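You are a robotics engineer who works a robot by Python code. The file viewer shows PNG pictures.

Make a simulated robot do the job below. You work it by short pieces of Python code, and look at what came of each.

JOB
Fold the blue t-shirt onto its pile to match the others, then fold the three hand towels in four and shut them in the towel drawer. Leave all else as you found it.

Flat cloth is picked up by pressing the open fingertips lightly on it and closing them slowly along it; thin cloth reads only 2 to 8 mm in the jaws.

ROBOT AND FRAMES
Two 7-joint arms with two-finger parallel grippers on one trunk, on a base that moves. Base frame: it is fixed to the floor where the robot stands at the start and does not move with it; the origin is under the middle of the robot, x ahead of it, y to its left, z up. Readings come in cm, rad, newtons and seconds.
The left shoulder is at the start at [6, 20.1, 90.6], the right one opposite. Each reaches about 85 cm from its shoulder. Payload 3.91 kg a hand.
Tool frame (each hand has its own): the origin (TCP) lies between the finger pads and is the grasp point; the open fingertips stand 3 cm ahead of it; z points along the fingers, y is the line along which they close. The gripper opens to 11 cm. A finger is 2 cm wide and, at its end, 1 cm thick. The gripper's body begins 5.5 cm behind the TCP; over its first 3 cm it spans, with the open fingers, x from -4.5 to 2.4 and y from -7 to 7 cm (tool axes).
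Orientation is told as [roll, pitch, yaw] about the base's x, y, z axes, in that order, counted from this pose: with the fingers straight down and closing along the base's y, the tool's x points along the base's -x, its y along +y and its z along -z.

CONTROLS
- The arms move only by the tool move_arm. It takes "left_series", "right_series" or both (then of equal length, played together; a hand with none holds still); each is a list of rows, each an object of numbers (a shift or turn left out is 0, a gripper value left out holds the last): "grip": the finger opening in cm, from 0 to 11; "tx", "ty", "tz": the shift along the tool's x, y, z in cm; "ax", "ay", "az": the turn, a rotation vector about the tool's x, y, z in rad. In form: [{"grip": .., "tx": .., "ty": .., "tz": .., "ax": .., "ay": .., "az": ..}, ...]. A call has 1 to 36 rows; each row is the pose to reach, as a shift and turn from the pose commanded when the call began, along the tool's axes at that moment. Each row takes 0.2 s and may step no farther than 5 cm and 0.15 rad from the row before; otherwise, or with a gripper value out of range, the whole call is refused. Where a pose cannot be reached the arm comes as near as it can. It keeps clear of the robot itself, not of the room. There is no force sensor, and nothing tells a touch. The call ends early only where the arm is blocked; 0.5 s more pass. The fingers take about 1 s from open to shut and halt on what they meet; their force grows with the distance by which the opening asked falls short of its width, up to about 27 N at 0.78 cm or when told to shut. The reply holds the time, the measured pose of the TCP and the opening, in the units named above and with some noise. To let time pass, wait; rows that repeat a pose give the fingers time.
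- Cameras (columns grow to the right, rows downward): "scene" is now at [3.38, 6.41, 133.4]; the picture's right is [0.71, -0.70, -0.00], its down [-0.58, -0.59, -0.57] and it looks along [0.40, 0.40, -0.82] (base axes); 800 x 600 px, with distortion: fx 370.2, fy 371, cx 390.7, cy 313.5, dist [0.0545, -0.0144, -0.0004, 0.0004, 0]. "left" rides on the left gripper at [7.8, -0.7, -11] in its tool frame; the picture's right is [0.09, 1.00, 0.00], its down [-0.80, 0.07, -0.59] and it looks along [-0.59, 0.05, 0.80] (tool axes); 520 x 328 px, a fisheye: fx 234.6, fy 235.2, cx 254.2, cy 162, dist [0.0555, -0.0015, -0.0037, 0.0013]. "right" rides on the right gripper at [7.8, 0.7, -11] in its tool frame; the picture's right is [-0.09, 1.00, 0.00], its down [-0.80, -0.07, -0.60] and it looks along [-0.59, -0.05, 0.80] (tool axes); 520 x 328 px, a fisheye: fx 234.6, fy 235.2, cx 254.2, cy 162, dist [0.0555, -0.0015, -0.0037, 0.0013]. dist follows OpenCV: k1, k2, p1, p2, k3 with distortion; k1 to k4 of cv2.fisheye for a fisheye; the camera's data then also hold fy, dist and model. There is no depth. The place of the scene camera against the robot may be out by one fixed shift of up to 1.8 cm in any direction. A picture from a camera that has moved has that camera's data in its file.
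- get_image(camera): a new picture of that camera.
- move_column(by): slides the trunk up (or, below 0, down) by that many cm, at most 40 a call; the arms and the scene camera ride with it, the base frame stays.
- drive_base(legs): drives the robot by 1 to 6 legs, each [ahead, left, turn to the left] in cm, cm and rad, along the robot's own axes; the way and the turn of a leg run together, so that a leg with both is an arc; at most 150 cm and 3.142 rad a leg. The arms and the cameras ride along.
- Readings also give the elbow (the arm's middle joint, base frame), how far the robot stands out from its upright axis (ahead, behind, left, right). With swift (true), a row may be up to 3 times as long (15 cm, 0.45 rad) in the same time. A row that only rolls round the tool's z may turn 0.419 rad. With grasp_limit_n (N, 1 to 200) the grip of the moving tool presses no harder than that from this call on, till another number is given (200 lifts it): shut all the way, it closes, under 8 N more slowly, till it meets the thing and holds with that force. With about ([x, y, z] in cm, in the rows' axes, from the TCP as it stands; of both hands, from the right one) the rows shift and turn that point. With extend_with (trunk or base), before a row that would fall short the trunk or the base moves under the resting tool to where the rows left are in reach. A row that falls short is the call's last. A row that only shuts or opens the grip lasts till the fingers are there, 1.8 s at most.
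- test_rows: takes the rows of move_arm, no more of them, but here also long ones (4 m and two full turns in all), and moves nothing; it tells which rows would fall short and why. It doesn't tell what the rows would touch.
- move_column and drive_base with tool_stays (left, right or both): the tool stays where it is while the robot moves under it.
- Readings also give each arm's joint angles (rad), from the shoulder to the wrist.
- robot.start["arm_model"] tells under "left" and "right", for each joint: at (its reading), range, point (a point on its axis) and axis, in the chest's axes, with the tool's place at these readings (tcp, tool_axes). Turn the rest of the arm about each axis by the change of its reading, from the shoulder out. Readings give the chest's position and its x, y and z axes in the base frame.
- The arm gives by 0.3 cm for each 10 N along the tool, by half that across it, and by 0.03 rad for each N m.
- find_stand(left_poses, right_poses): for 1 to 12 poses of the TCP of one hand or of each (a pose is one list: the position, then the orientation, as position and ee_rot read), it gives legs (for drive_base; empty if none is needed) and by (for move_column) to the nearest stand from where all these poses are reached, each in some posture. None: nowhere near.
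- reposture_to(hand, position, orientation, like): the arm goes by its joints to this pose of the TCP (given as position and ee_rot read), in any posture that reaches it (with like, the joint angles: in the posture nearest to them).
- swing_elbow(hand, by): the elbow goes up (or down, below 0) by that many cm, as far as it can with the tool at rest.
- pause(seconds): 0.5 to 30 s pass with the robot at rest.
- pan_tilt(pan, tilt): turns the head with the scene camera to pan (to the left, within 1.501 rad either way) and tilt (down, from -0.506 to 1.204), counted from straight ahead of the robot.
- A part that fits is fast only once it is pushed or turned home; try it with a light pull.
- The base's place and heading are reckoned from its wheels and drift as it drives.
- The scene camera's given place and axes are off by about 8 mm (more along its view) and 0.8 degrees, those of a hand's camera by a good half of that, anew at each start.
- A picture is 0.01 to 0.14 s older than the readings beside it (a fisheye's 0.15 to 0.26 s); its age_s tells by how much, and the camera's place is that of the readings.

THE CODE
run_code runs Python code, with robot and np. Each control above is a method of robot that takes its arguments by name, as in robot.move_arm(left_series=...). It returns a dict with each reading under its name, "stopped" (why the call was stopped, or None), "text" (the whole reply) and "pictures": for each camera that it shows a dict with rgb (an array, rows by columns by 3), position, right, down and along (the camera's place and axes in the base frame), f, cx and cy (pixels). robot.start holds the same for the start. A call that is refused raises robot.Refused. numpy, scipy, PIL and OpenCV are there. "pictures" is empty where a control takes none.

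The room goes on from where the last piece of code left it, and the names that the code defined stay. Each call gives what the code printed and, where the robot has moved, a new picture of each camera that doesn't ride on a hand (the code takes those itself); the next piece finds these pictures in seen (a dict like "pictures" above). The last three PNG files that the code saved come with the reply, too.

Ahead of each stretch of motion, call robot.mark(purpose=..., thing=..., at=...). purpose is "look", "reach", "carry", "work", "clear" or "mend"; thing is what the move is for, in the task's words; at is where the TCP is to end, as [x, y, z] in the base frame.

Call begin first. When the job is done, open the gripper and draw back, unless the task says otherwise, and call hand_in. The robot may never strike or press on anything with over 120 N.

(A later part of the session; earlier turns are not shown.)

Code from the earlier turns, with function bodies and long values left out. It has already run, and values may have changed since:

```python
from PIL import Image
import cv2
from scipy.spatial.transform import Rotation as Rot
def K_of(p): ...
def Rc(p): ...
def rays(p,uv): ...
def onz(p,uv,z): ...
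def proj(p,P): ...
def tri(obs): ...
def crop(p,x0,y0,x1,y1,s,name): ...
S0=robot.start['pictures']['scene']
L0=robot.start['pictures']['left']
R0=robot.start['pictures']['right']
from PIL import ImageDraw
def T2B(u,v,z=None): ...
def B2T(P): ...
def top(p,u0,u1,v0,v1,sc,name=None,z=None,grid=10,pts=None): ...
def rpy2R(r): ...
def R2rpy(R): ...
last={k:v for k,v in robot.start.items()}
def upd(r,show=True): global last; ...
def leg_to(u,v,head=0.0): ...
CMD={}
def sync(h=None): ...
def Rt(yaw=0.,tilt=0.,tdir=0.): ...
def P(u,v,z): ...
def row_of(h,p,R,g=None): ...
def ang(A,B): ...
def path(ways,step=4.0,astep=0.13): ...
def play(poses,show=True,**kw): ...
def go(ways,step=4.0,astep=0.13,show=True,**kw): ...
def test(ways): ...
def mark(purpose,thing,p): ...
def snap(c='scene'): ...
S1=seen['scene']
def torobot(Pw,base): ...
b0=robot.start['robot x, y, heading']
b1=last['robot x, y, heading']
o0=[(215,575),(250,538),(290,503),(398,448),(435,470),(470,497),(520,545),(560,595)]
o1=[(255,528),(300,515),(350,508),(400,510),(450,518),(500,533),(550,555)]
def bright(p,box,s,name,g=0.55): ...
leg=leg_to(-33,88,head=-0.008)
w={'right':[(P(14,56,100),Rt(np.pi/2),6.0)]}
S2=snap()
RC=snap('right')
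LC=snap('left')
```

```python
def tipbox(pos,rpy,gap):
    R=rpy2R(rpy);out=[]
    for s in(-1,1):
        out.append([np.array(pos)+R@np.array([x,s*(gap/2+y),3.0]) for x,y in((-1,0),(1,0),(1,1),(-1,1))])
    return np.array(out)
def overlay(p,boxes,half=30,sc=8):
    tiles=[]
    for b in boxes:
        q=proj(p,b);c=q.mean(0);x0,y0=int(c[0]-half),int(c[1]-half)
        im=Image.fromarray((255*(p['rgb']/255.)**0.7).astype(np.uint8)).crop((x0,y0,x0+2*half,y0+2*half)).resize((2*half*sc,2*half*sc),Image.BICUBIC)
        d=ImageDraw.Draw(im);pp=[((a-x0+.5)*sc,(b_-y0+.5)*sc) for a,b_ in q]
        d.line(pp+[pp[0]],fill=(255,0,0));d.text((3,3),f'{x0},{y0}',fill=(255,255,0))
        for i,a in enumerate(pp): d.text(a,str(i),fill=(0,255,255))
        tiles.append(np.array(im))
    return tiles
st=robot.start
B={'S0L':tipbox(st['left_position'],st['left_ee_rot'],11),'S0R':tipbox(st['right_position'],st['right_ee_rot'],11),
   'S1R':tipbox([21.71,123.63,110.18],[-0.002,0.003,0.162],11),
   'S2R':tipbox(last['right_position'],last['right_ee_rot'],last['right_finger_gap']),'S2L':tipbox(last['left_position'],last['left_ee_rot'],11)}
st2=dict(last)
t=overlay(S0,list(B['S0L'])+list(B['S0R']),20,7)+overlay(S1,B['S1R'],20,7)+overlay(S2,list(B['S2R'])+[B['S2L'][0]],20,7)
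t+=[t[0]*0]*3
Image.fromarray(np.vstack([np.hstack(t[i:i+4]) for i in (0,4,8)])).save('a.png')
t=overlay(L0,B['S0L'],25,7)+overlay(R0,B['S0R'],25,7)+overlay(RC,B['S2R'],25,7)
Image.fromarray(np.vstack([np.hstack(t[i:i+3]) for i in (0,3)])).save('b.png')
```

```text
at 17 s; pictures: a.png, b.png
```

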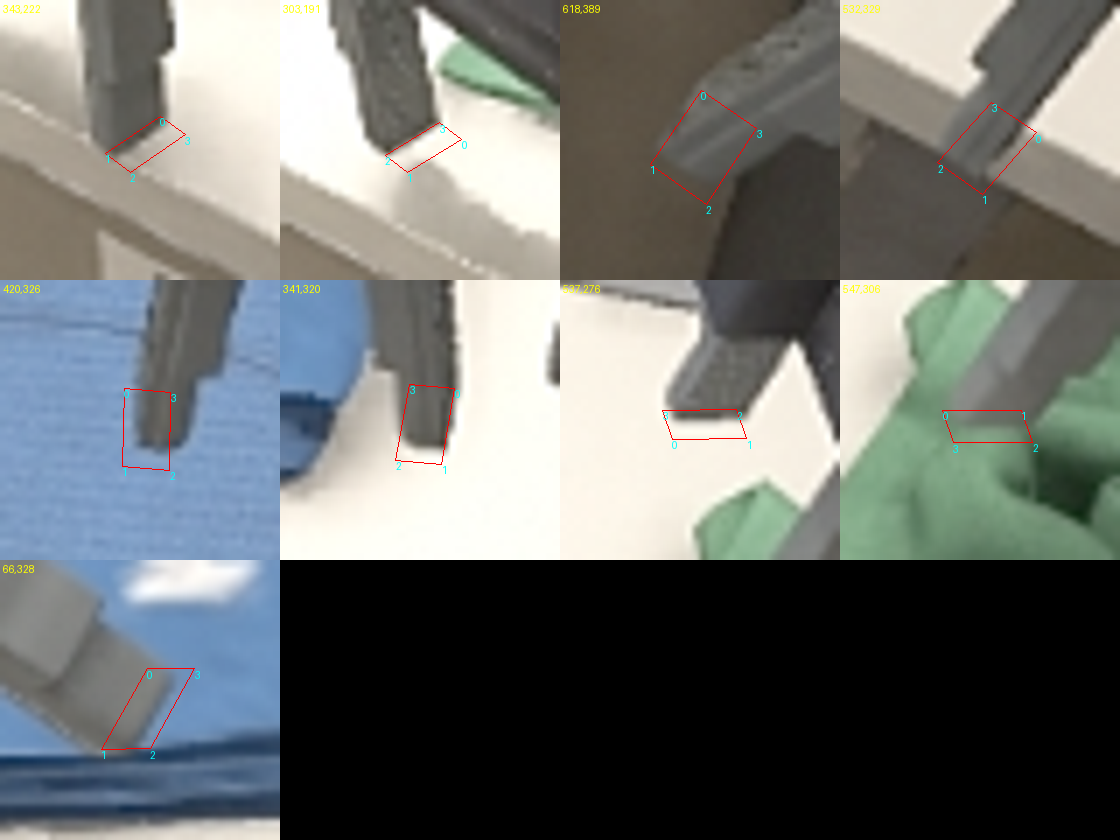

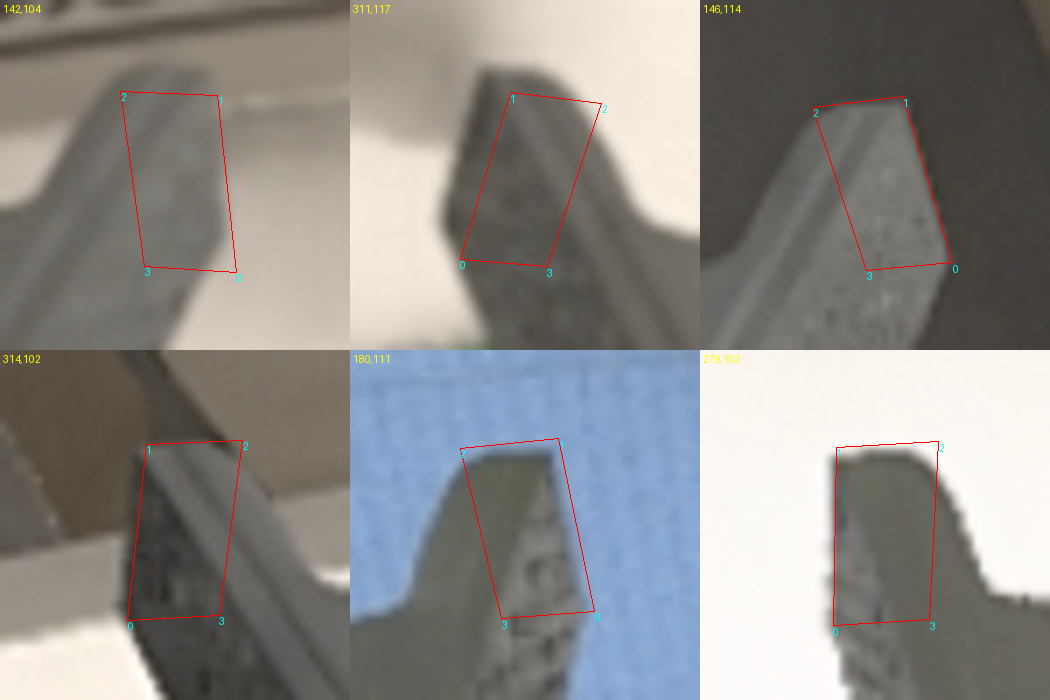

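```python
w={'right':[(P(14.7,61.7,91),Rt(np.pi/2),5.0)],'left':[(P(2.5,113.5,93),Rt(-np.pi/2),5.0)]}
print(test(w))
mark('reach','the blue t-shirt, near sleeve and hem corner',w['left'][0][0])
go(w,step=4,astep=0.14)
S3=snap();RC2=snap('right');LC2=snap('left');st3=dict(last)
crop(RC2,0,0,520,328,2,'a.png');crop(LC2,0,0,520,328,2,'b.png')
```

```text
every row is in reach
t 20.4 stopped None base [-3.1, 86.73, 0.169] chest z 110.56
  left T [  2.5 113.3  93.1] rot [ 0.   0.  -1.4] gap 5.0 q [ 0.31  0.4   0.21  2.2  -0.77  0.65 -1.04]
  right T [14.5 61.6 91.1] rot [-0.    0.    1.75] gap 4.95 q [ 0.32  0.69  0.26  1.74 -0.73  0.82 -1.17]
at 20 s; pictures: scene, a.png, b.png
```

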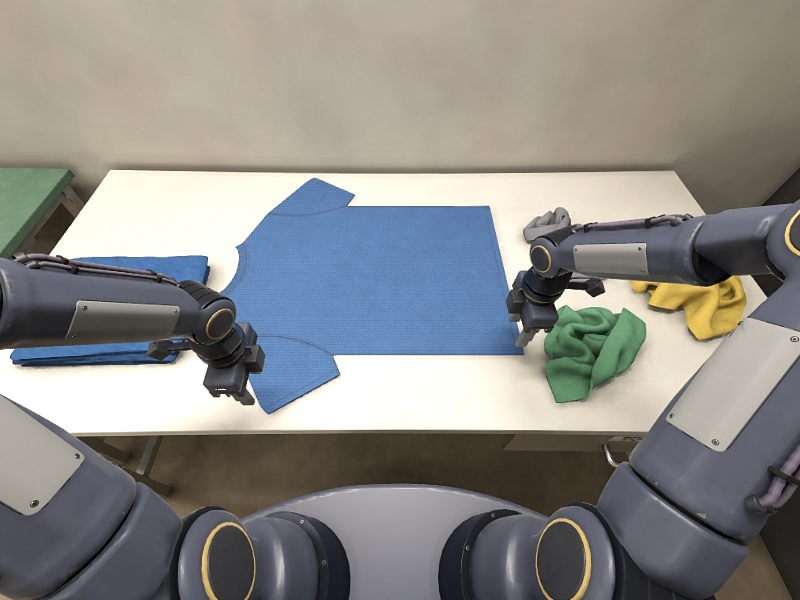

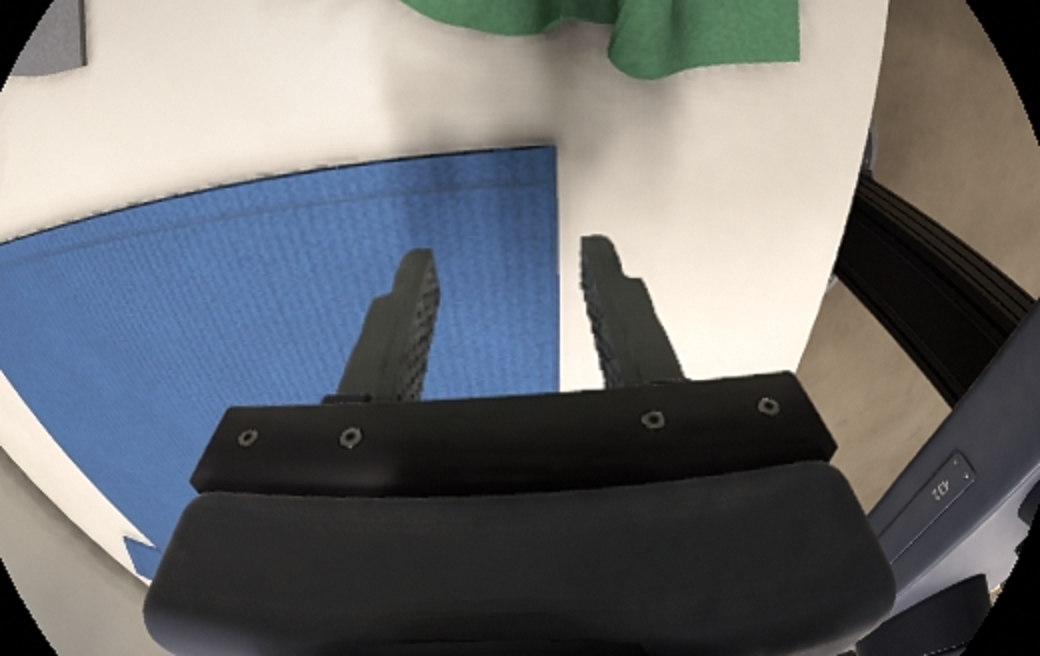

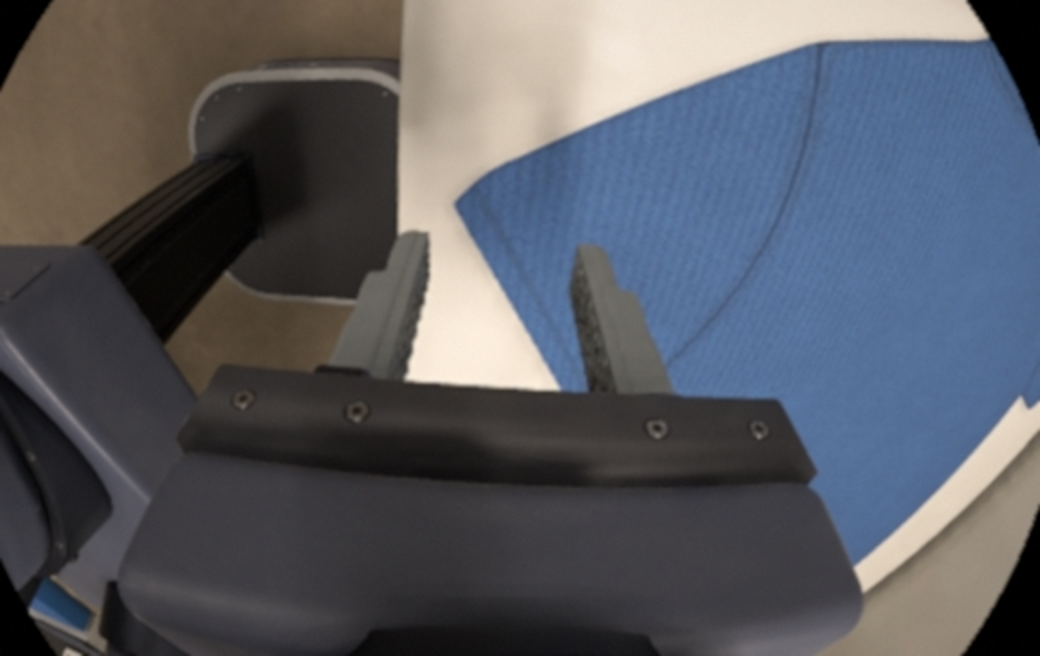

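```python
from scipy.optimize import least_squares
def corr(p,kind,x,heading=None):
    """x: 21 params: scene rot,trans,shift; left rot,trans; right rot,trans"""
    o={'scene':0,'left':9,'right':15}[kind]
    R=Rc(p);q=dict(p)
    pos=np.array(p['position'],float)+R.T@x[o+3:o+6]
    if kind=='scene':
        h=p.get('heading',0.) if heading is None else heading
        pos=pos+Rot.from_euler('z',h).apply(x[6:9])
    R2=Rot.from_rotvec(x[o:o+3]).as_matrix()@R
    q['position']=pos;q['right'],q['down'],q['along']=R2
    return q
S0['heading']=0.004;S1['heading']=0.162;S2['heading']=0.169;S3['heading']=0.169
KN=[] # known points: pic,kind,P,uv,sigma
def addtip(p,kind,b,off,sg):
    c=b.mean(0);KN.append((p,kind,c,proj(p,c)[0]+np.array(off),sg))
for p,b,off in [(S0,B['S0L'][0],(-1.9,-1.8)),(S0,B['S0L'][1],(-2.8,-2.2)),(S0,B['S0R'][0],(.7,-1.5)),(S0,B['S0R'][1],(0,-1.3)),(S1,B['S1R'][0],(1.7,-2.3)),(S1,B['S1R'][1],(.8,-2.0)),(S2,B['S2R'][0],(-.4,-2.6)),(S2,B['S2R'][1],(-.4,-2.0)),(S2,B['S2L'][0],(-2,1.3))]: addtip(p,'scene',b,off,0.9)
for p,k,b,off in [(L0,'left',B['S0L'][0],(-1.3,-4.2)),(L0,'left',B['S0L'][1],(-3.6,-4.5)),(R0,'right',B['S0R'][0],(0,.2)),(R0,'right',B['S0R'][1],(-.7,0)),(RC,'right',B['S2R'][0],(-1,1.4)),(RC,'right',B['S2R'][1],(-.3,1))]: addtip(p,k,b,off,1.0)
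# shared points: (dz above table or None, [(pic,kind,uv)])
SH=[(0.2,[(S2,'scene',(523.5,354.3)),(RC,'right',(266,97.7)),(RC2,'right',(277.3,72.7))]),
    (0.2,[(S2,'scene',(489.3,205.7)),(RC,'right',(12.8,135))]),
    (None,[(S2,'scene',(537,276)),(RC,'right',(97,63)),(RC2,'right',(43.5,32.5))]),
    (None,[(S2,'scene',(557,402)),(RC,'right',(350.3,65.7)),(RC2,'right',(399.5,30))]),
    (0.2,[(S2,'scene',(268.5,413.5)),(LC2,'left',(227,102))]),
    (0.2,[(S2,'scene',(231.5,339.5)),(LC2,'left',(411,21))]),
    (0.0,[(S0,'scene',(579.2,357.3)),(R0,'right',(281.2,150))]),
    (None,[(S0,'scene',(417.5,308.3)),(R0,'right',(452,77)),(L0,'left',(106,97))]),
    (None,[(S0,'scene',(362,278)),(R0,'right',(505,71)),(L0,'left',(209,80))])]
def fitcal(zfix=None):
    X0=[tri([(p,uv) for p,k,uv in ob])[0] for dz,ob in SH]
    sg=np.r_[[0.009]*3,0.5,0.5,0.8,[0.7]*3,([0.0055]*3+[0.3,0.3,0.4])*2]
    def res(y):
        x=y[:21];zt=y[21];r=list(x/sg)
        if zfix is not None:r.append((zt-zfix)/0.05)
        for p,k,Pw,uv,s in KN: r+=list((proj(corr(p,k,x),Pw)[0]-uv)/s)
        for i,(dz,ob) in enumerate(SH):
            Pw=y[22+3*i:25+3*i]
            if dz is not None:r.append((Pw[2]-zt-dz)/0.1)
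            for p,k,uv in ob:r+=list((proj(corr(p,k,x),Pw)[0]-uv)/1.0)
        return np.array(r)
    s=least_squares(res,np.r_[np.zeros(21),81,np.ravel(X0)],loss='soft_l1',f_scale=1.5)
    C=np.linalg.inv(s.jac.T@s.jac)
    print('zt',s.x[21].round(2),'+-',np.sqrt(C[21,21]).round(2),'cost',s.cost.round(1));print(s.x[:21].round(3));print(B2T(s.x[22:].reshape(-1,3)).round(2));print(res(s.x)[21:].round(1))
    return s.x[:21],s.x[21]
CAL,zt=fitcal()
print(B2T(tri([(RC,(266,97.7)),(RC2,(277.3,72.7))])[0]),B2T(tri([(RC,(350.3,65.7)),(RC2,(399.5,30))])[0]))
```

```text
zt 82.01 +- 0.2 cost 10.5
[ 0.006 -0.006 -0.006 -0.143  0.028  0.005  0.27   0.289 -0.203  0.001
 -0.002 -0.001  0.166  0.318 -0.214 -0.001 -0.004 -0.002 -0.027 -0.02
 -0.098]
[[ 12.39  59.14  82.2 ]
 [ 61.63  58.26  82.21]
 [ 34.81  50.84  81.69]
 [  1.48  55.29  82.4 ]
 [ -0.   112.15  82.21]
 [ 17.1  123.12  82.21]
 [ -2.53   0.19  82.  ]
 [ -1.92  28.99  71.37]
 [ -1.78  43.09  71.27]]
[ 0.   0.2  0.4  0.5 -0.3 -0.5 -0.1 -0.4 -0.7  0.5 -0.3  0.7  1.  -0.3
  1.2 -0.9 -0.1 -1.1 -0.1  0.1 -0.   0.1 -0.2  0.5 -0.5  0.6  0.7 -0.7
 -0.6 -0.4 -0.1  0.2 -0.3  0.9  0.2 -0.5 -0.   0.  -0.1 -0.1  0.1 -0.1
 -0.9  0.3  0.9 -0.5 -1.   0.1 -0.7 -0.1  0.2  0.4  0.1 -0.6  0.1 -0.2
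  0.6  0.3  0.1  0.   0.3  0.3  0.1 -0.1 -0.   0.3  1.4  0.7  0.4 -0.3
 -0.  -0.1  0.2 -0.1 -0.1  0.4 -0.3  0.  -0.2  0.1 -0.1]
[12.55388623 59.04645578 82.67      ] [ 1.54474331 55.40864434 82.2       ]
at 20 s; pictures: none, as the robot has not moved
```

```python
ZT=82.0
def snap(c='scene'):
    r=robot.get_image(camera=c);p=r['pictures'][c];p['heading']=last['robot x, y, heading'][2]
    q=corr(p,c,CAL);q['raw']=p;q['kind']=c;return q
def edge_fit(p,ucen,v0,v1,sign,half=4):
    sc=5;img=top(p,ucen-half,ucen+half,v0,v1,sc).astype(float).mean(2)
    img=cv2.GaussianBlur(img,(0,0),1);g=sign*np.gradient(img,axis=0)
    i=g.argmax(0);m=g.max(0);vs=v1-(np.arange(img.shape[1])+.5)/sc;us=ucen+half-(i+.5)/sc
    ok=m>3
    for it in range(5):
        c=np.polyfit(vs[ok],us[ok],1);e=np.abs(us-np.polyval(c,vs));ok=(m>3)&(e<max(0.25,np.median(e[m>3])*1.5))
    return c,ok.mean()
C2=corr(S2,'scene',CAL)
top(C2,-15,100,-10,190,5.5,'a.png')
print(edge_fit(C2,-4,35,150,-1),edge_fit(C2,79,10,170,1))
print(B2T(onz(C2,[(110,170),(676,171)],ZT)))
```

```text
(array([ 0.01696772, -4.8862005 ]), np.float64(0.9356521739130435)) (array([1.98583101e-02, 7.65192082e+01]), np.float64(0.99625))
[[ 79.5889269  173.89094895  82.        ]
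 [ 76.11925861  -1.66515044  82.        ]]
at 20 s; pictures: a.png
```

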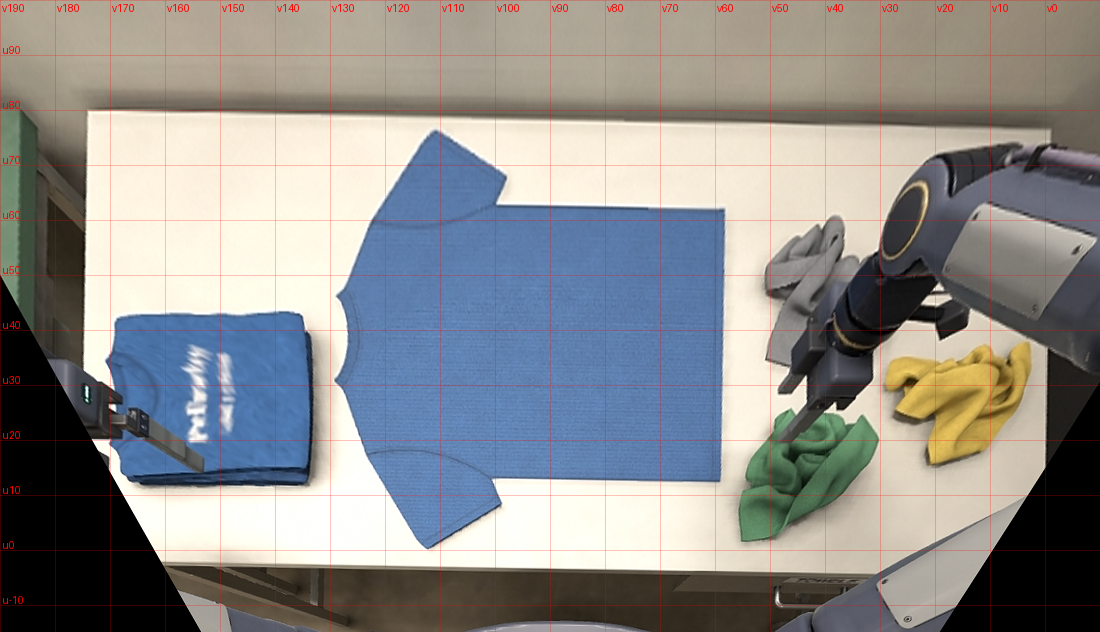

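```python
O=T2B(np.array(-4.9),np.array(-0.3))[:2].copy();TH=0.162
CL=corr(LC,'left',CAL)
crop(LC,0,0,520,328,2,'a.png')
top(C2,0,60,120,180,14,'b.png',z=ZT+4,grid=5)
print(B2T(onz(C2,[(523.5,354.3),(489.3,205.7),(268.5,413.5),(340,374),(333.5,354.5),(231.5,339.5),(221,292),(235.5,247),(269,213.5),(315,178),(355,195),(347.5,206)],ZT+.2)).round(1))
print(B2T(np.r_[last['robot x, y, heading'][:2],0]))
```

```text
[[ 16.1  59.8  82.2]
 [ 65.4  59.7  82.2]
 [  3.  112.5  82.2]
 [ 11.4  99.2  82.2]
 [ 16.  101.   82.2]
 [ 19.9 123.9  82.2]
 [ 33.2 129.7  82.2]
 [ 48.4 129.8  82.2]
 [ 61.9 123.4  82.2]
 [ 78.6 112.2  82.2]
 [ 70.4  99.3  82.2]
 [ 65.4 101.2  82.2]]
[-29.63975043  88.54237708   0.        ]
at 20 s; pictures: a.png, b.png
```

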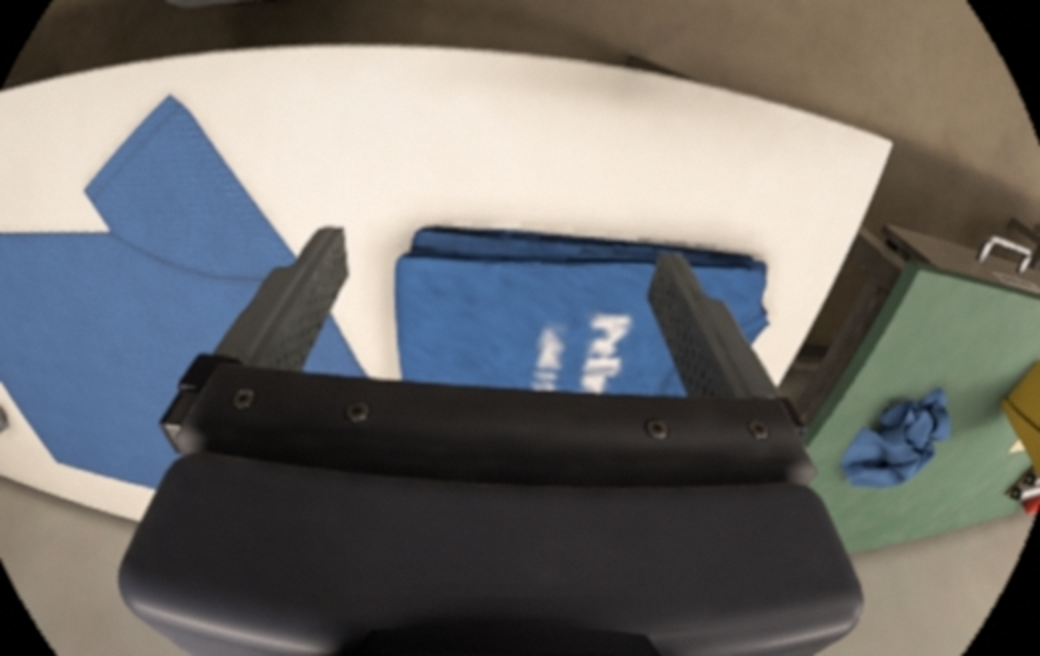

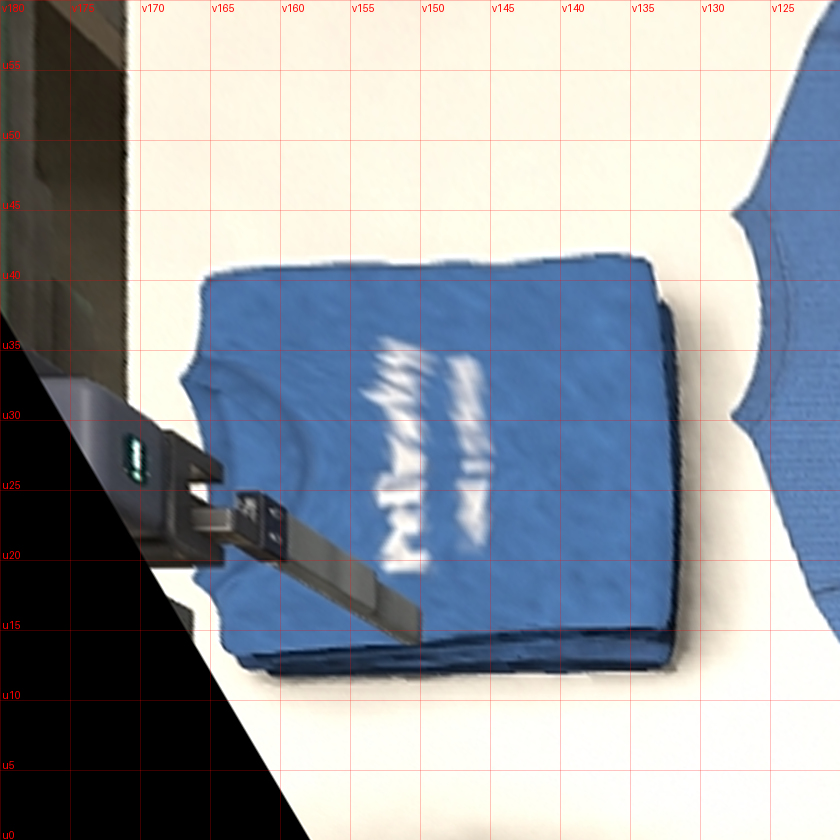

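```python
for a,b in [((176,349),(199,128)),((85,333),(298,157)),((15,358),(383,133))]:
    X,e=tri([(C2,a),(CL,b)]);print(B2T(X).round(1),e)
cl=corr(LC2,'left',CAL);cr=corr(RC2,'right',CAL)
print(B2T(onz(cl,[(227,102),(246,86),(277,190)],ZT+.2)).round(1),B2T(onz(cr,[(277.3,72.7),(279,190)],ZT+.2)).round(1))
for h in CMD: print(h,B2T(CMD[h][0]).round(2))
# chest underside, from left hand camera and known chest front
base=last['robot x, y, heading']
for z in (76,80,84): print(z,torobot(onz(cl,[(47,124),(85,178)],z),base),torobot(onz(cr,[(519,150),(480,205),(438,256)],z),base),torobot(onz(corr(RC,'right',CAL),[(468,141),(440,180),(418,214)],z),base))
```

```text
[ 15.7 133.1  85.1] [0.06, 0.06]
[ 16.5 148.4  90.1] [0.13, 0.13]
[ 13.8 164.2  84.7] [0.32, 0.32]
[[  2.8 112.5  82.2]
 [  4.6 114.4  82.2]
 [  9.7 101.2  82.2]] [[16.2 59.8 82.2]
 [16.2 73.2 82.2]]
left [  5.35 113.91  93.  ]
right [18.48 62.34 91.  ]
76 [[1.0, 16.7], [5.5, 5.4]] [[-6.8, -14.1], [-3.3, 1.4], [-1.1, 22.1]] [[-0.7, -16.3], [3.2, -5.1], [5.0, 7.0]]
80 [[5.7, 19.0], [9.5, 9.3]] [[1.5, -17.2], [4.4, -4.1], [6.3, 13.4]] [[4.7, -19.0], [8.1, -9.1], [9.7, 1.6]]
84 [[10.4, 21.2], [13.6, 13.2]] [[9.8, -20.3], [12.2, -9.6], [13.7, 4.7]] [[10.1, -21.7], [13.1, -13.1], [14.4, -3.8]]
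at 20 s; pictures: none, as the robot has not moved
```

```python
RL=Rt(-np.pi/2);RR=Rt(np.pi/2)
mark('reach','the blue t-shirt, near sleeve and hem corner',P(5,111.7,85))
def dz(): return {h:round(last[h+'_position'][2]-CMD[h][0][2],2) for h in CMD}
go({'left':[(P(5.0,111.7,87),RL,5),(P(5.0,111.7,85.7),RL,5)],'right':[(P(18.2,61.9,87),RR,5),(P(18.2,61.9,85.7),RR,5)]},step=[3,0.7]);print(dz())
for z in (85.2,84.8):
    go({'left':[(P(5.0,111.7,z),RL,5)],'right':[(P(18.2,61.9,z),RR,5)]},show=False);print(z,dz(),last['chest position'])
    if min(dz().values())>0.25:break
a=snap('left');b=snap('right')
Image.fromarray(np.vstack([a['rgb'],b['rgb']])).resize((1040,1312),Image.BICUBIC).save('a.png')
```

```text
t 22.5 stopped None base [-3.09, 86.73, 0.169] chest z 110.49
  left T [  4.8 111.8  85.7] rot [-0.    0.   -1.41] gap 5.0 q [ 0.18  0.64  0.03  2.22 -1.05  0.42 -0.73]
  right T [18.2 61.8 85.7] rot [0.   0.   1.73] gap 4.95 q [ 0.33  0.8   0.2   1.73 -0.79  0.71 -1.12]
{'left': np.float64(-0.03), 'right': np.float64(0.01)}
85.2 {'left': np.float64(0.03), 'right': np.float64(0.06)} [-2.83, 86.48, 110.49]
84.8 {'left': np.float64(0.35), 'right': np.float64(0.37)} [-3.01, 86.37, 110.6]
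at 24 s; pictures: scene, a.png
```

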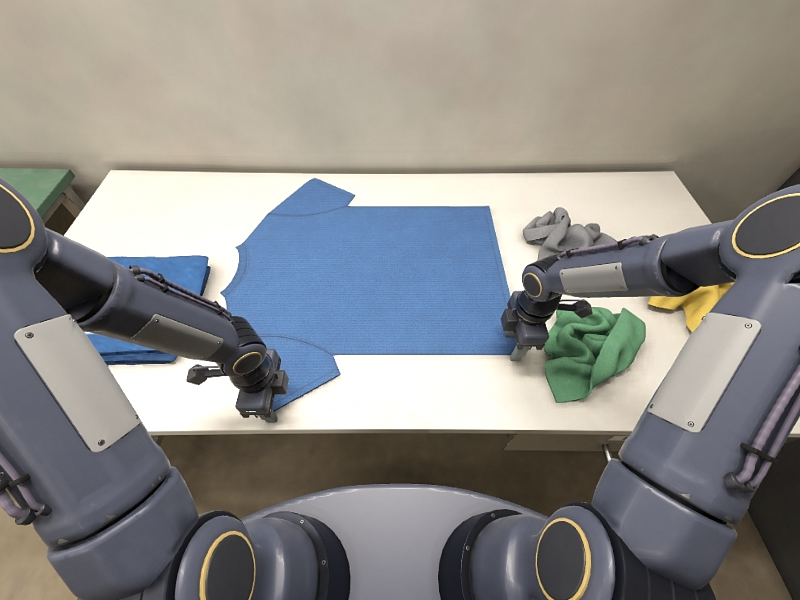

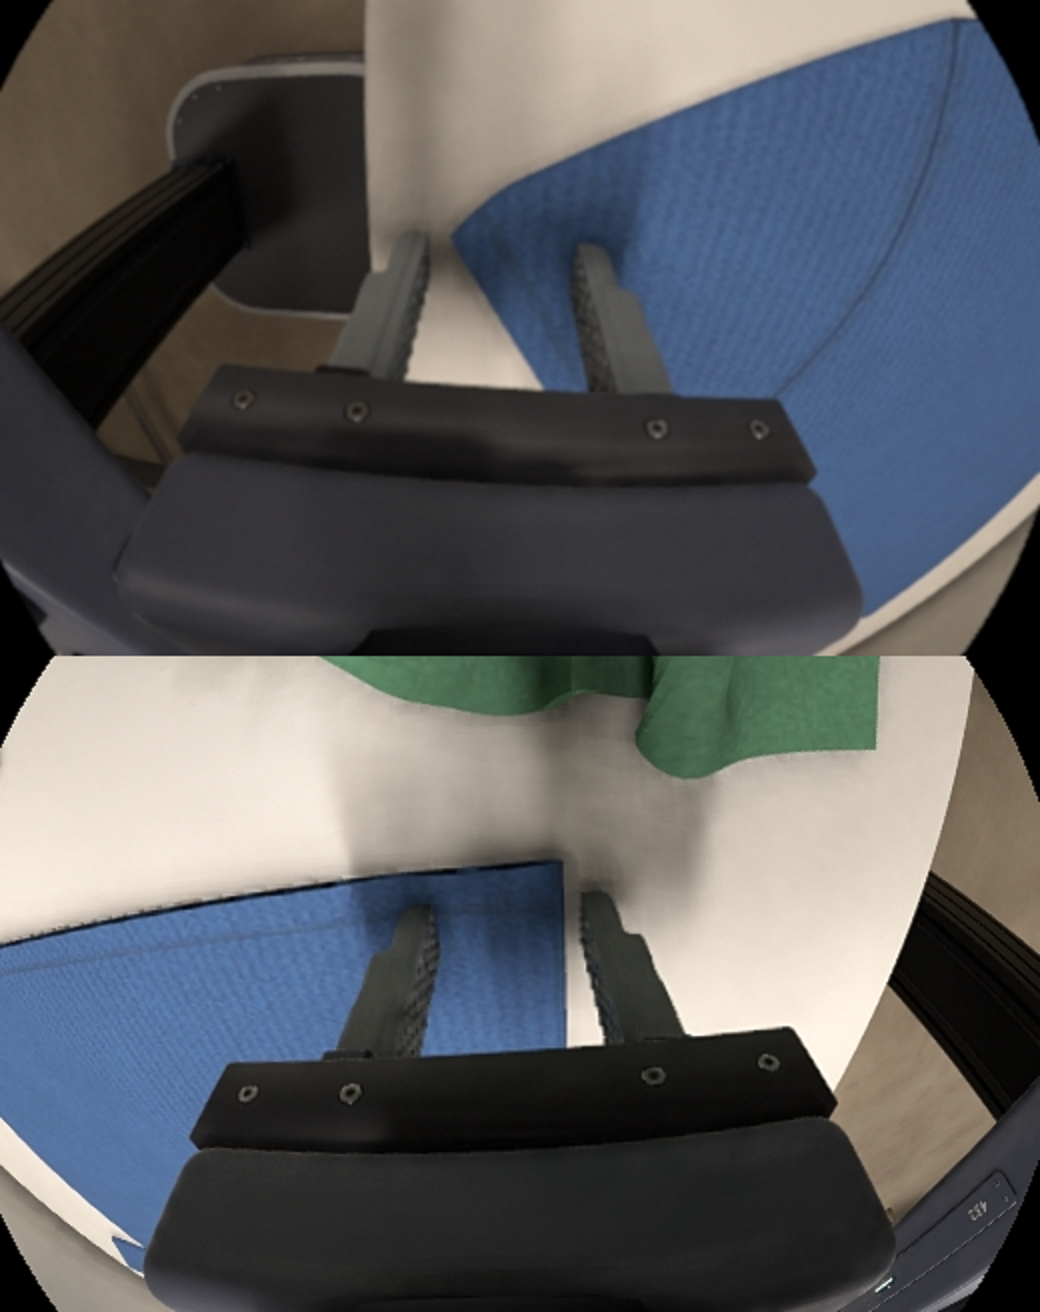

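```python
ZC=85.15
def pinch(spec,g0,z=None,rate=0.6,hold=3):
    """spec: {hand: direction (base xyz unit) toward the finger that stays still, or zeros}"""
    n=int(np.ceil(g0/rate));poses={}
    for h,d in spec.items():
        p,R=CMD[h];p=p.copy()
        if z is not None:p[2]=z[h] if isinstance(z,dict) else z
        L=[]
        for k in range(1,n+1):
            g=g0*(1-k/n);kk=max(0,k-1)/n
            L.append((p+np.array(d)*(g0-0.4)/2*kk,R,g))
        L+= [(p+np.array(d)*(g0-0.4)/2,R,0.)]*hold
        poses[h]=L
    return poses
def cat(*ps): return {h:sum([p[h] for p in ps],[]) for h in ps[0]}
def U(a=0.): return np.array([np.cos(TH+a),np.sin(TH+a),0.])
def hands(name='a.png',s=1.0):
    global HL,HR
    HL=snap('left');HR=snap('right')
    Image.fromarray(np.hstack([HL['rgb'],HR['rgb']])).resize((int(1040*1.5*s),int(328*1.5*s)),Image.BICUBIC).save(name)
mark('work','fold the near side of the blue t-shirt',P(7.3,111.7,85))
play(pinch({'left':U(),'right':U()},5.0,z=84.95))
hands('a.png')
go({'left':[(P(8.3,111.7,89.5),None,0)],'right':[(P(21.3,61.9,88),None,0)]},step=1.5)
hands('b.png')
```

```text
t 26.2 stopped None base [-3.1, 86.73, 0.169] chest z 110.55
  left T [  7.1 111.6  85.2] rot [-0.    0.   -1.41] gap 0.55 q [ 0.19  0.69  0.06  2.14 -1.01  0.47 -0.78]
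  right T [20.3 61.8 85.3] rot [-0.    0.    1.73] gap 0.56 q [ 0.32  0.85  0.2   1.64 -0.78  0.74 -1.15]
t 27.7 stopped None base [-3.09, 86.73, 0.169] chest z 110.54
  left T [  8.2 111.7  89.7] rot [-0.    0.   -1.41] gap 0.37 q [ 0.24  0.57  0.18  2.12 -0.86  0.61 -0.92]
  right T [21.2 61.8 88.1] rot [-0.    0.    1.73] gap 0.39 q [ 0.32  0.8   0.23  1.62 -0.74  0.82 -1.18]
at 28 s; pictures: scene, a.png, b.png
```

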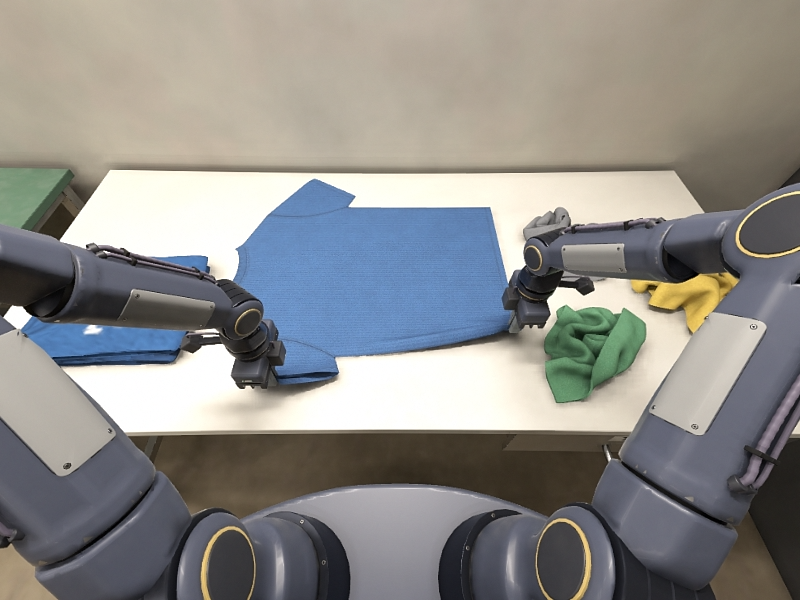

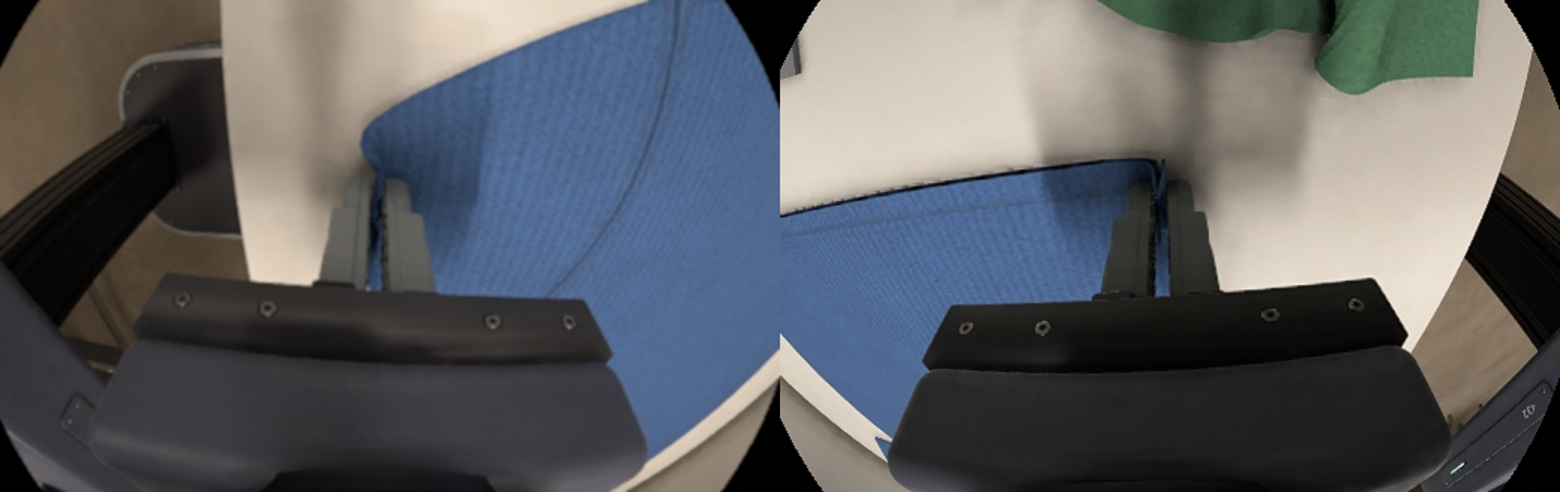

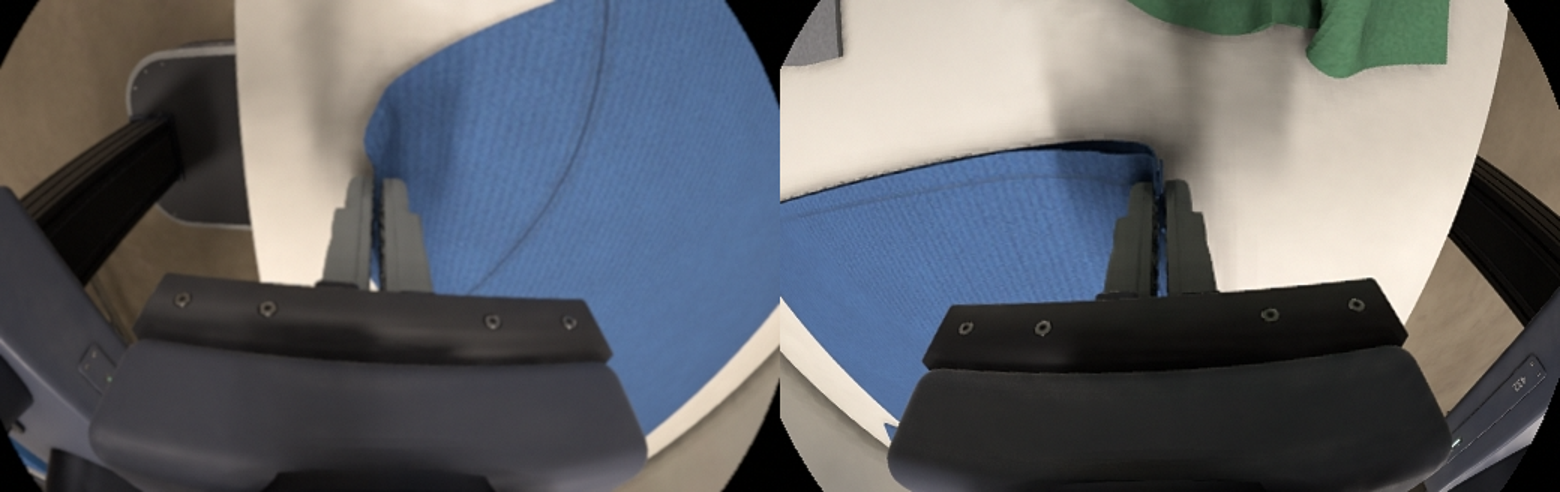

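```python
def vline(p,uvs):
    o=torobot(np.array([p['position']]),base)[0];d=rays(p,uvs);a=np.arctan2(d[:,1],d[:,0])-base[2]
    return np.array(o),np.unwrap(a)
def isect(l1,l2):
    (o1,a1),(o2,a2)=l1,l2;a1=a1.mean();a2=a2.mean()
    t=np.linalg.solve(np.array([[np.cos(a1),-np.cos(a2)],[np.sin(a1),-np.sin(a2)]]),o2-o1);return (o1+t[0]*np.array([np.cos(a1),np.sin(a1)])).round(1)
crc=corr(RC,'right',CAL)
lFR=vline(cl,[(129,119),(84,168)]);rFL=vline(crc,[(389,125),(437,178)]);lFL=vline(cl,[(121,80),(62,137)]);rFR=vline(crc,[(395,92),(455,152)])
print(lFR,rFL,lFL,rFR)
print('front right',isect(lFR,rFR),'front left',isect(lFL,rFL))
X,e=tri([(cl,(130,118)),(crc,(395,91))]);print(torobot(X[None],base),X[2],e)
X,e=tri([(cl,(123,77)),(crc,(387,126))]);print(torobot(X[None],base),X[2],e)
S=snap();top(S,-5,85,50,140,9,'a.png',grid=5)
bright(cl,(0,20,220,328),3,'b.png')
```

```text
(array([34.4, 32.8]), array([-2.40917311, -2.4185977 ])) (array([ 46.6, -40.3]), array([2.45084391, 2.45615836])) (array([34.4, 32.8]), array([-2.64789689, -2.59953   ])) (array([ 46.6, -40.3]), array([2.63231259, 2.59639933]))
front right [-10.4  -7.1] front left [-10.9   7. ]
[[-11.3, -8.4]] 24.43 [0.2, 0.2]
[[-11.3, 8.6]] 24.21 [0.42, 0.42]
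at 28 s; pictures: a.png, b.png
```

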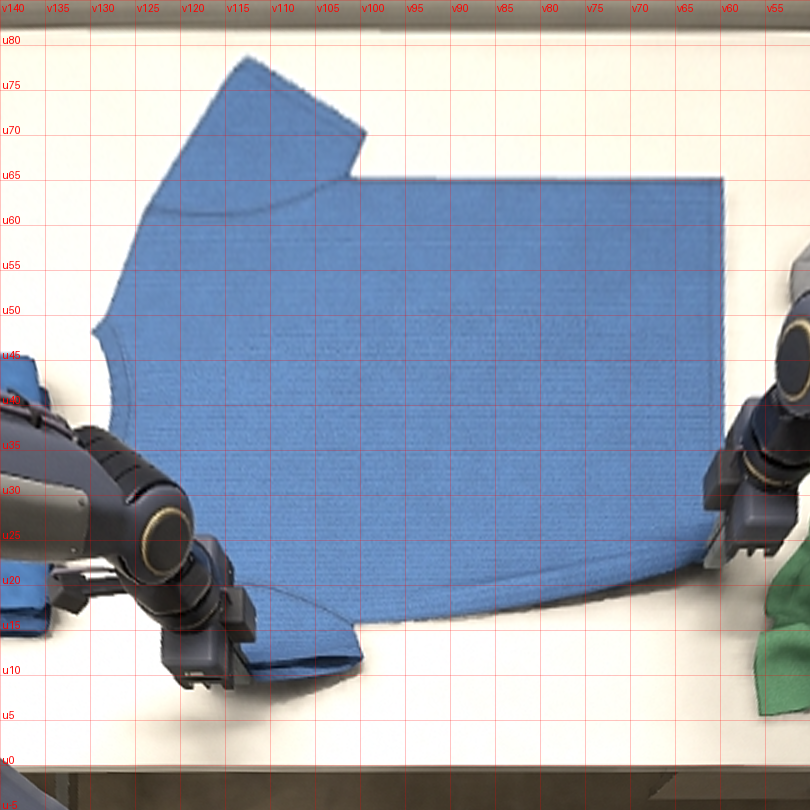

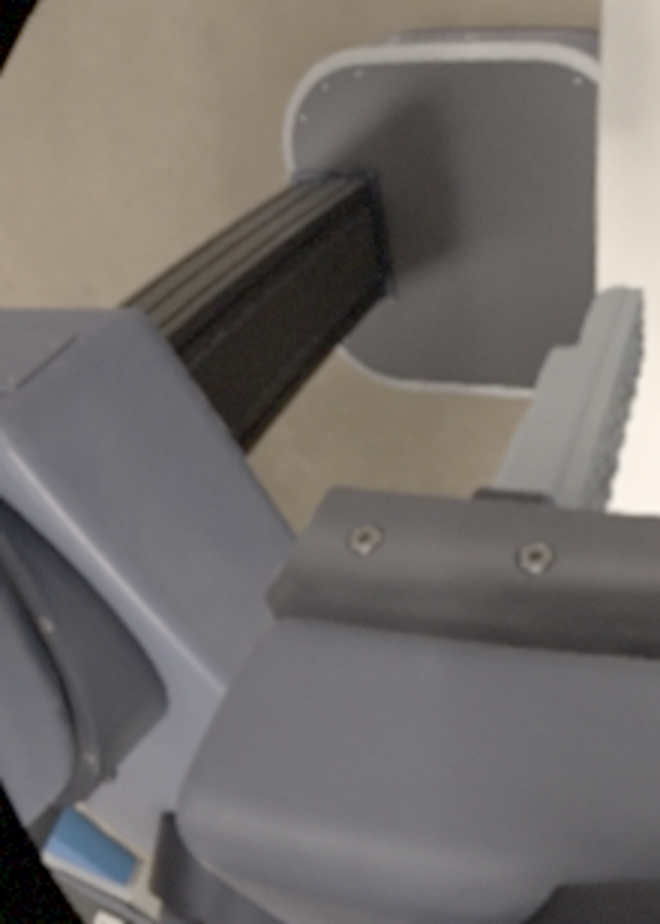

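```python
X,e=tri([(crc,(433,208)),(cr,(478.5,225.5))]);print('plate lower corner',torobot(X[None],base),X[2],e)
X,e=tri([(crc,(438,221)),(cr,(487,238))]);print('plate upper corner',torobot(X[None],base),X[2],e)
UF=26.9
def arcpt(uf,r,a,v,sgn,hk=0.8,zend=1.0):
    # a from 0..pi ; sgn=+1 folds toward +u
    return (uf-sgn*r*np.cos(a),v,ZT+r*hk*np.sin(a)+zend*a/np.pi)
def tip2tcp(u,v,z,R): return P(u,v,z)-3*R[:,2]
wl=[];wr=[]
for a in np.linspace(0.5,np.pi/2,5):
    wl.append((tip2tcp(*arcpt(UF,19.6,a,111.7,1),RL),RL,0));wr.append((tip2tcp(*arcpt(UF,6.5,a,61.9,1,hk=0.85),RR),RR,0))
mark('work','fold the near side of the blue t-shirt',wl[-1][0])
go({'left':wl,'right':wr},step=3.0)
```

```text
plate lower corner [[15.5, -9.5]] 87.52 [0.04, 0.04]
plate upper corner [[15.8, -9.4]] 90.23 [0.28, 0.28]
t 30.2 stopped None base [-3.09, 86.73, 0.169] chest z 110.52
  left T [ 26.7 111.6 101.2] rot [-0.    0.   -1.41] gap 0.37 q [ 0.18  0.74  0.34  1.31 -0.62  1.22 -1.25]
  right T [26.9 61.7 91. ] rot [-0.    0.    1.73] gap 0.39 q [ 0.28  0.87  0.27  1.37 -0.68  1.   -1.27]
at 30 s; pictures: scene
```

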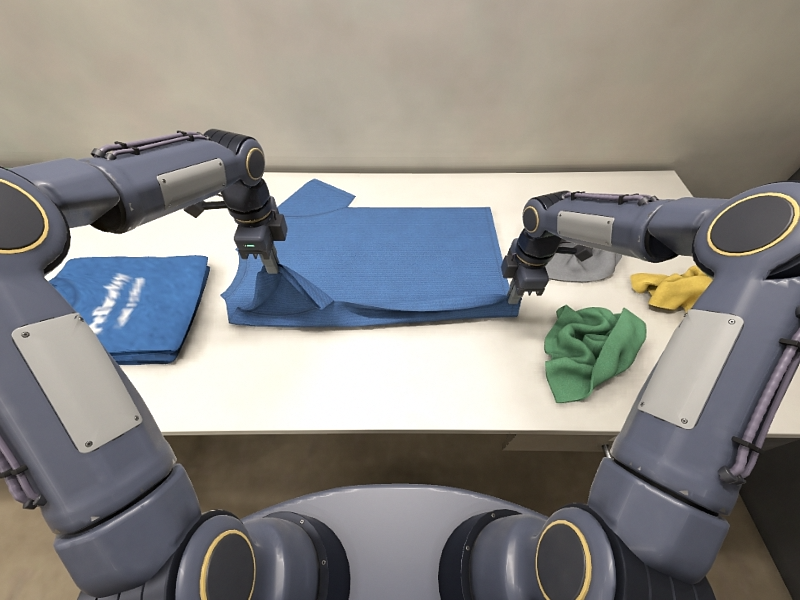

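```python
keep={h:CMD[h] for h in CMD}
r=upd(robot.move_column(by=3.5,tool_stays='both'),False)
r=upd(robot.drive_base(legs=[[25.5,0,0]],tool_stays='both'));print(r['text'][:300])
sync()
S=snap();top(S,-5,90,40,180,7,'a.png',grid=5)
print(edge_fit(S,81.4,30,160,1),B2T(np.r_[last['robot x, y, heading'][:2],0]))
```

```text
t 39.1 stopped None base [22.55, 90.81, 0.167] chest z 114.03
  left T [ 27.  111.8 101.2] rot [-0.    0.   -1.41] gap 0.37 q [ 0.3   0.19  0.32  2.32 -0.63  0.76 -1.07]
  right T [27.2 62.  91. ] rot [-0.    0.    1.73] gap 0.39 q [ 0.28  0.5  -0.    2.34 -1.04  0.39 -0.86]
time: 39.1
left_position: [49.02, 118.85, 101.25]
left_ee_rot: [-0.002, 0.004, -1.41]
left_finger_gap: 0.37
left_joint angles: [0.297, 0.194, 0.325, 2.316, -0.63, 0.756, -1.068]
left_elbow: [28.97, 125.72, 144.43]
right_position: [57.28, 69.73, 91.01]
right_ee_rot: [-0.002, 0.0, 1.734]
right_finger_
(array([2.14759543e-03, 8.16039784e+01]), np.float64(1.0)) [-3.66752153 88.43180775  0.        ]
at 39 s; pictures: scene, a.png
```

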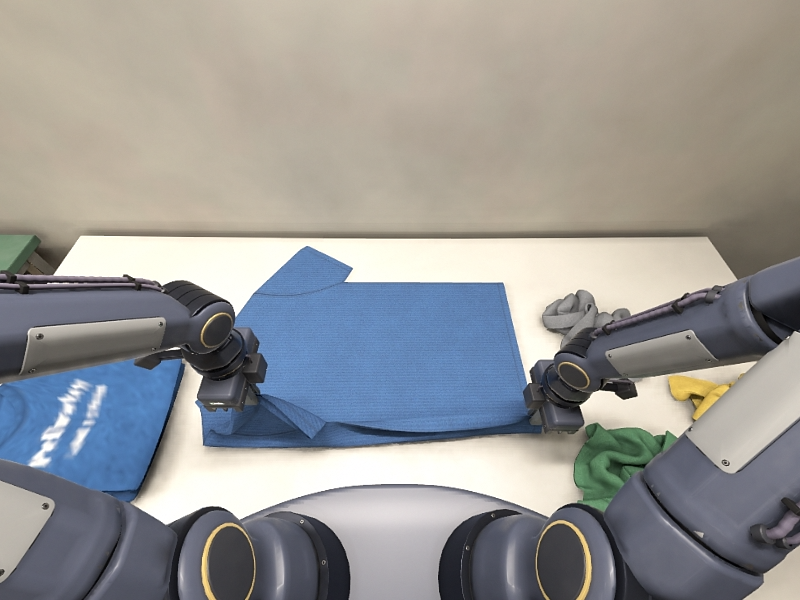

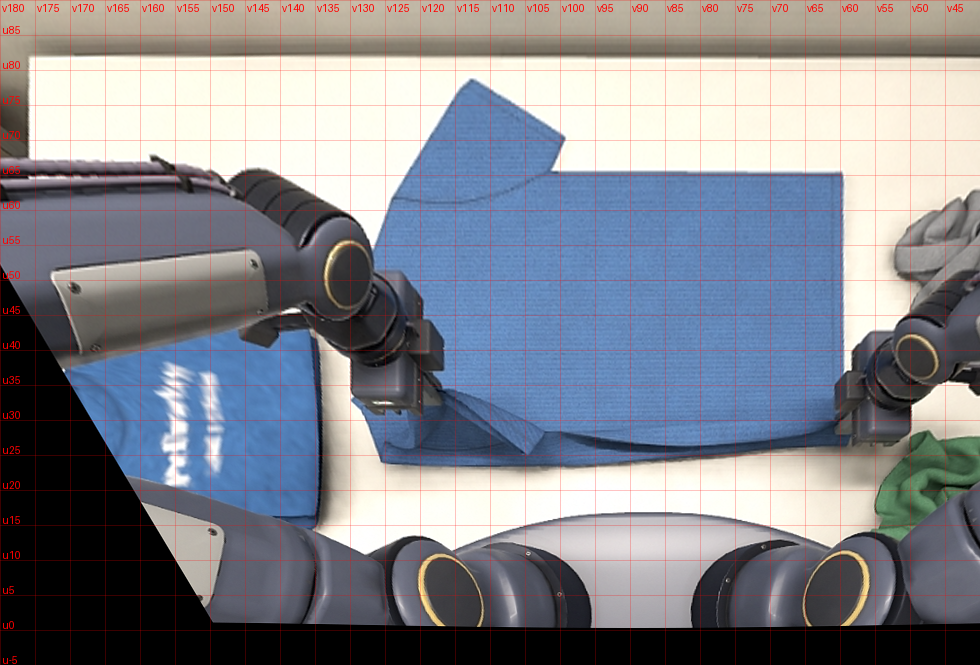

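```python
wl=[];wr=[]
for k,a in enumerate(np.linspace(np.pi/2,np.pi,6)[1:]):
    t=0.35*(k+1)/5
    Rl=Rt(-np.pi/2,t,np.pi);Rr=Rt(np.pi/2,t,np.pi)
    wl.append((tip2tcp(*arcpt(UF+0.2,19.6-0.8*(k+1)/5,a,111.9,1,hk=0.75,zend=1.8),Rl),Rl,0));wr.append((tip2tcp(*arcpt(UF+.2,6.5-1.0*(k+1)/5,a,62.0,1,hk=0.8,zend=1.8),Rr),Rr,0))
mark('work','fold the near side of the blue t-shirt',wl[-1][0])
go({'left':wl,'right':wr},step=3.0)
S=snap();top(S,10,85,50,140,11,'a.png',grid=5,z=ZT+.5);hands('b.png')
```

```text
t 42.0 stopped None base [22.54, 90.81, 0.167] chest z 114.13
  left T [ 46.9 111.8  86.6] rot [-0.35  0.   -1.41] gap 0.37 q [ 0.23  1.1   0.22  1.27 -0.61  1.21 -1.26]
  right T [33.6 61.8 86.7] rot [0.35 0.   1.73] gap 0.39 q [ 0.36  0.84  0.16  1.85 -0.7   0.88 -1.17]
at 43 s; pictures: scene, a.png, b.png
```

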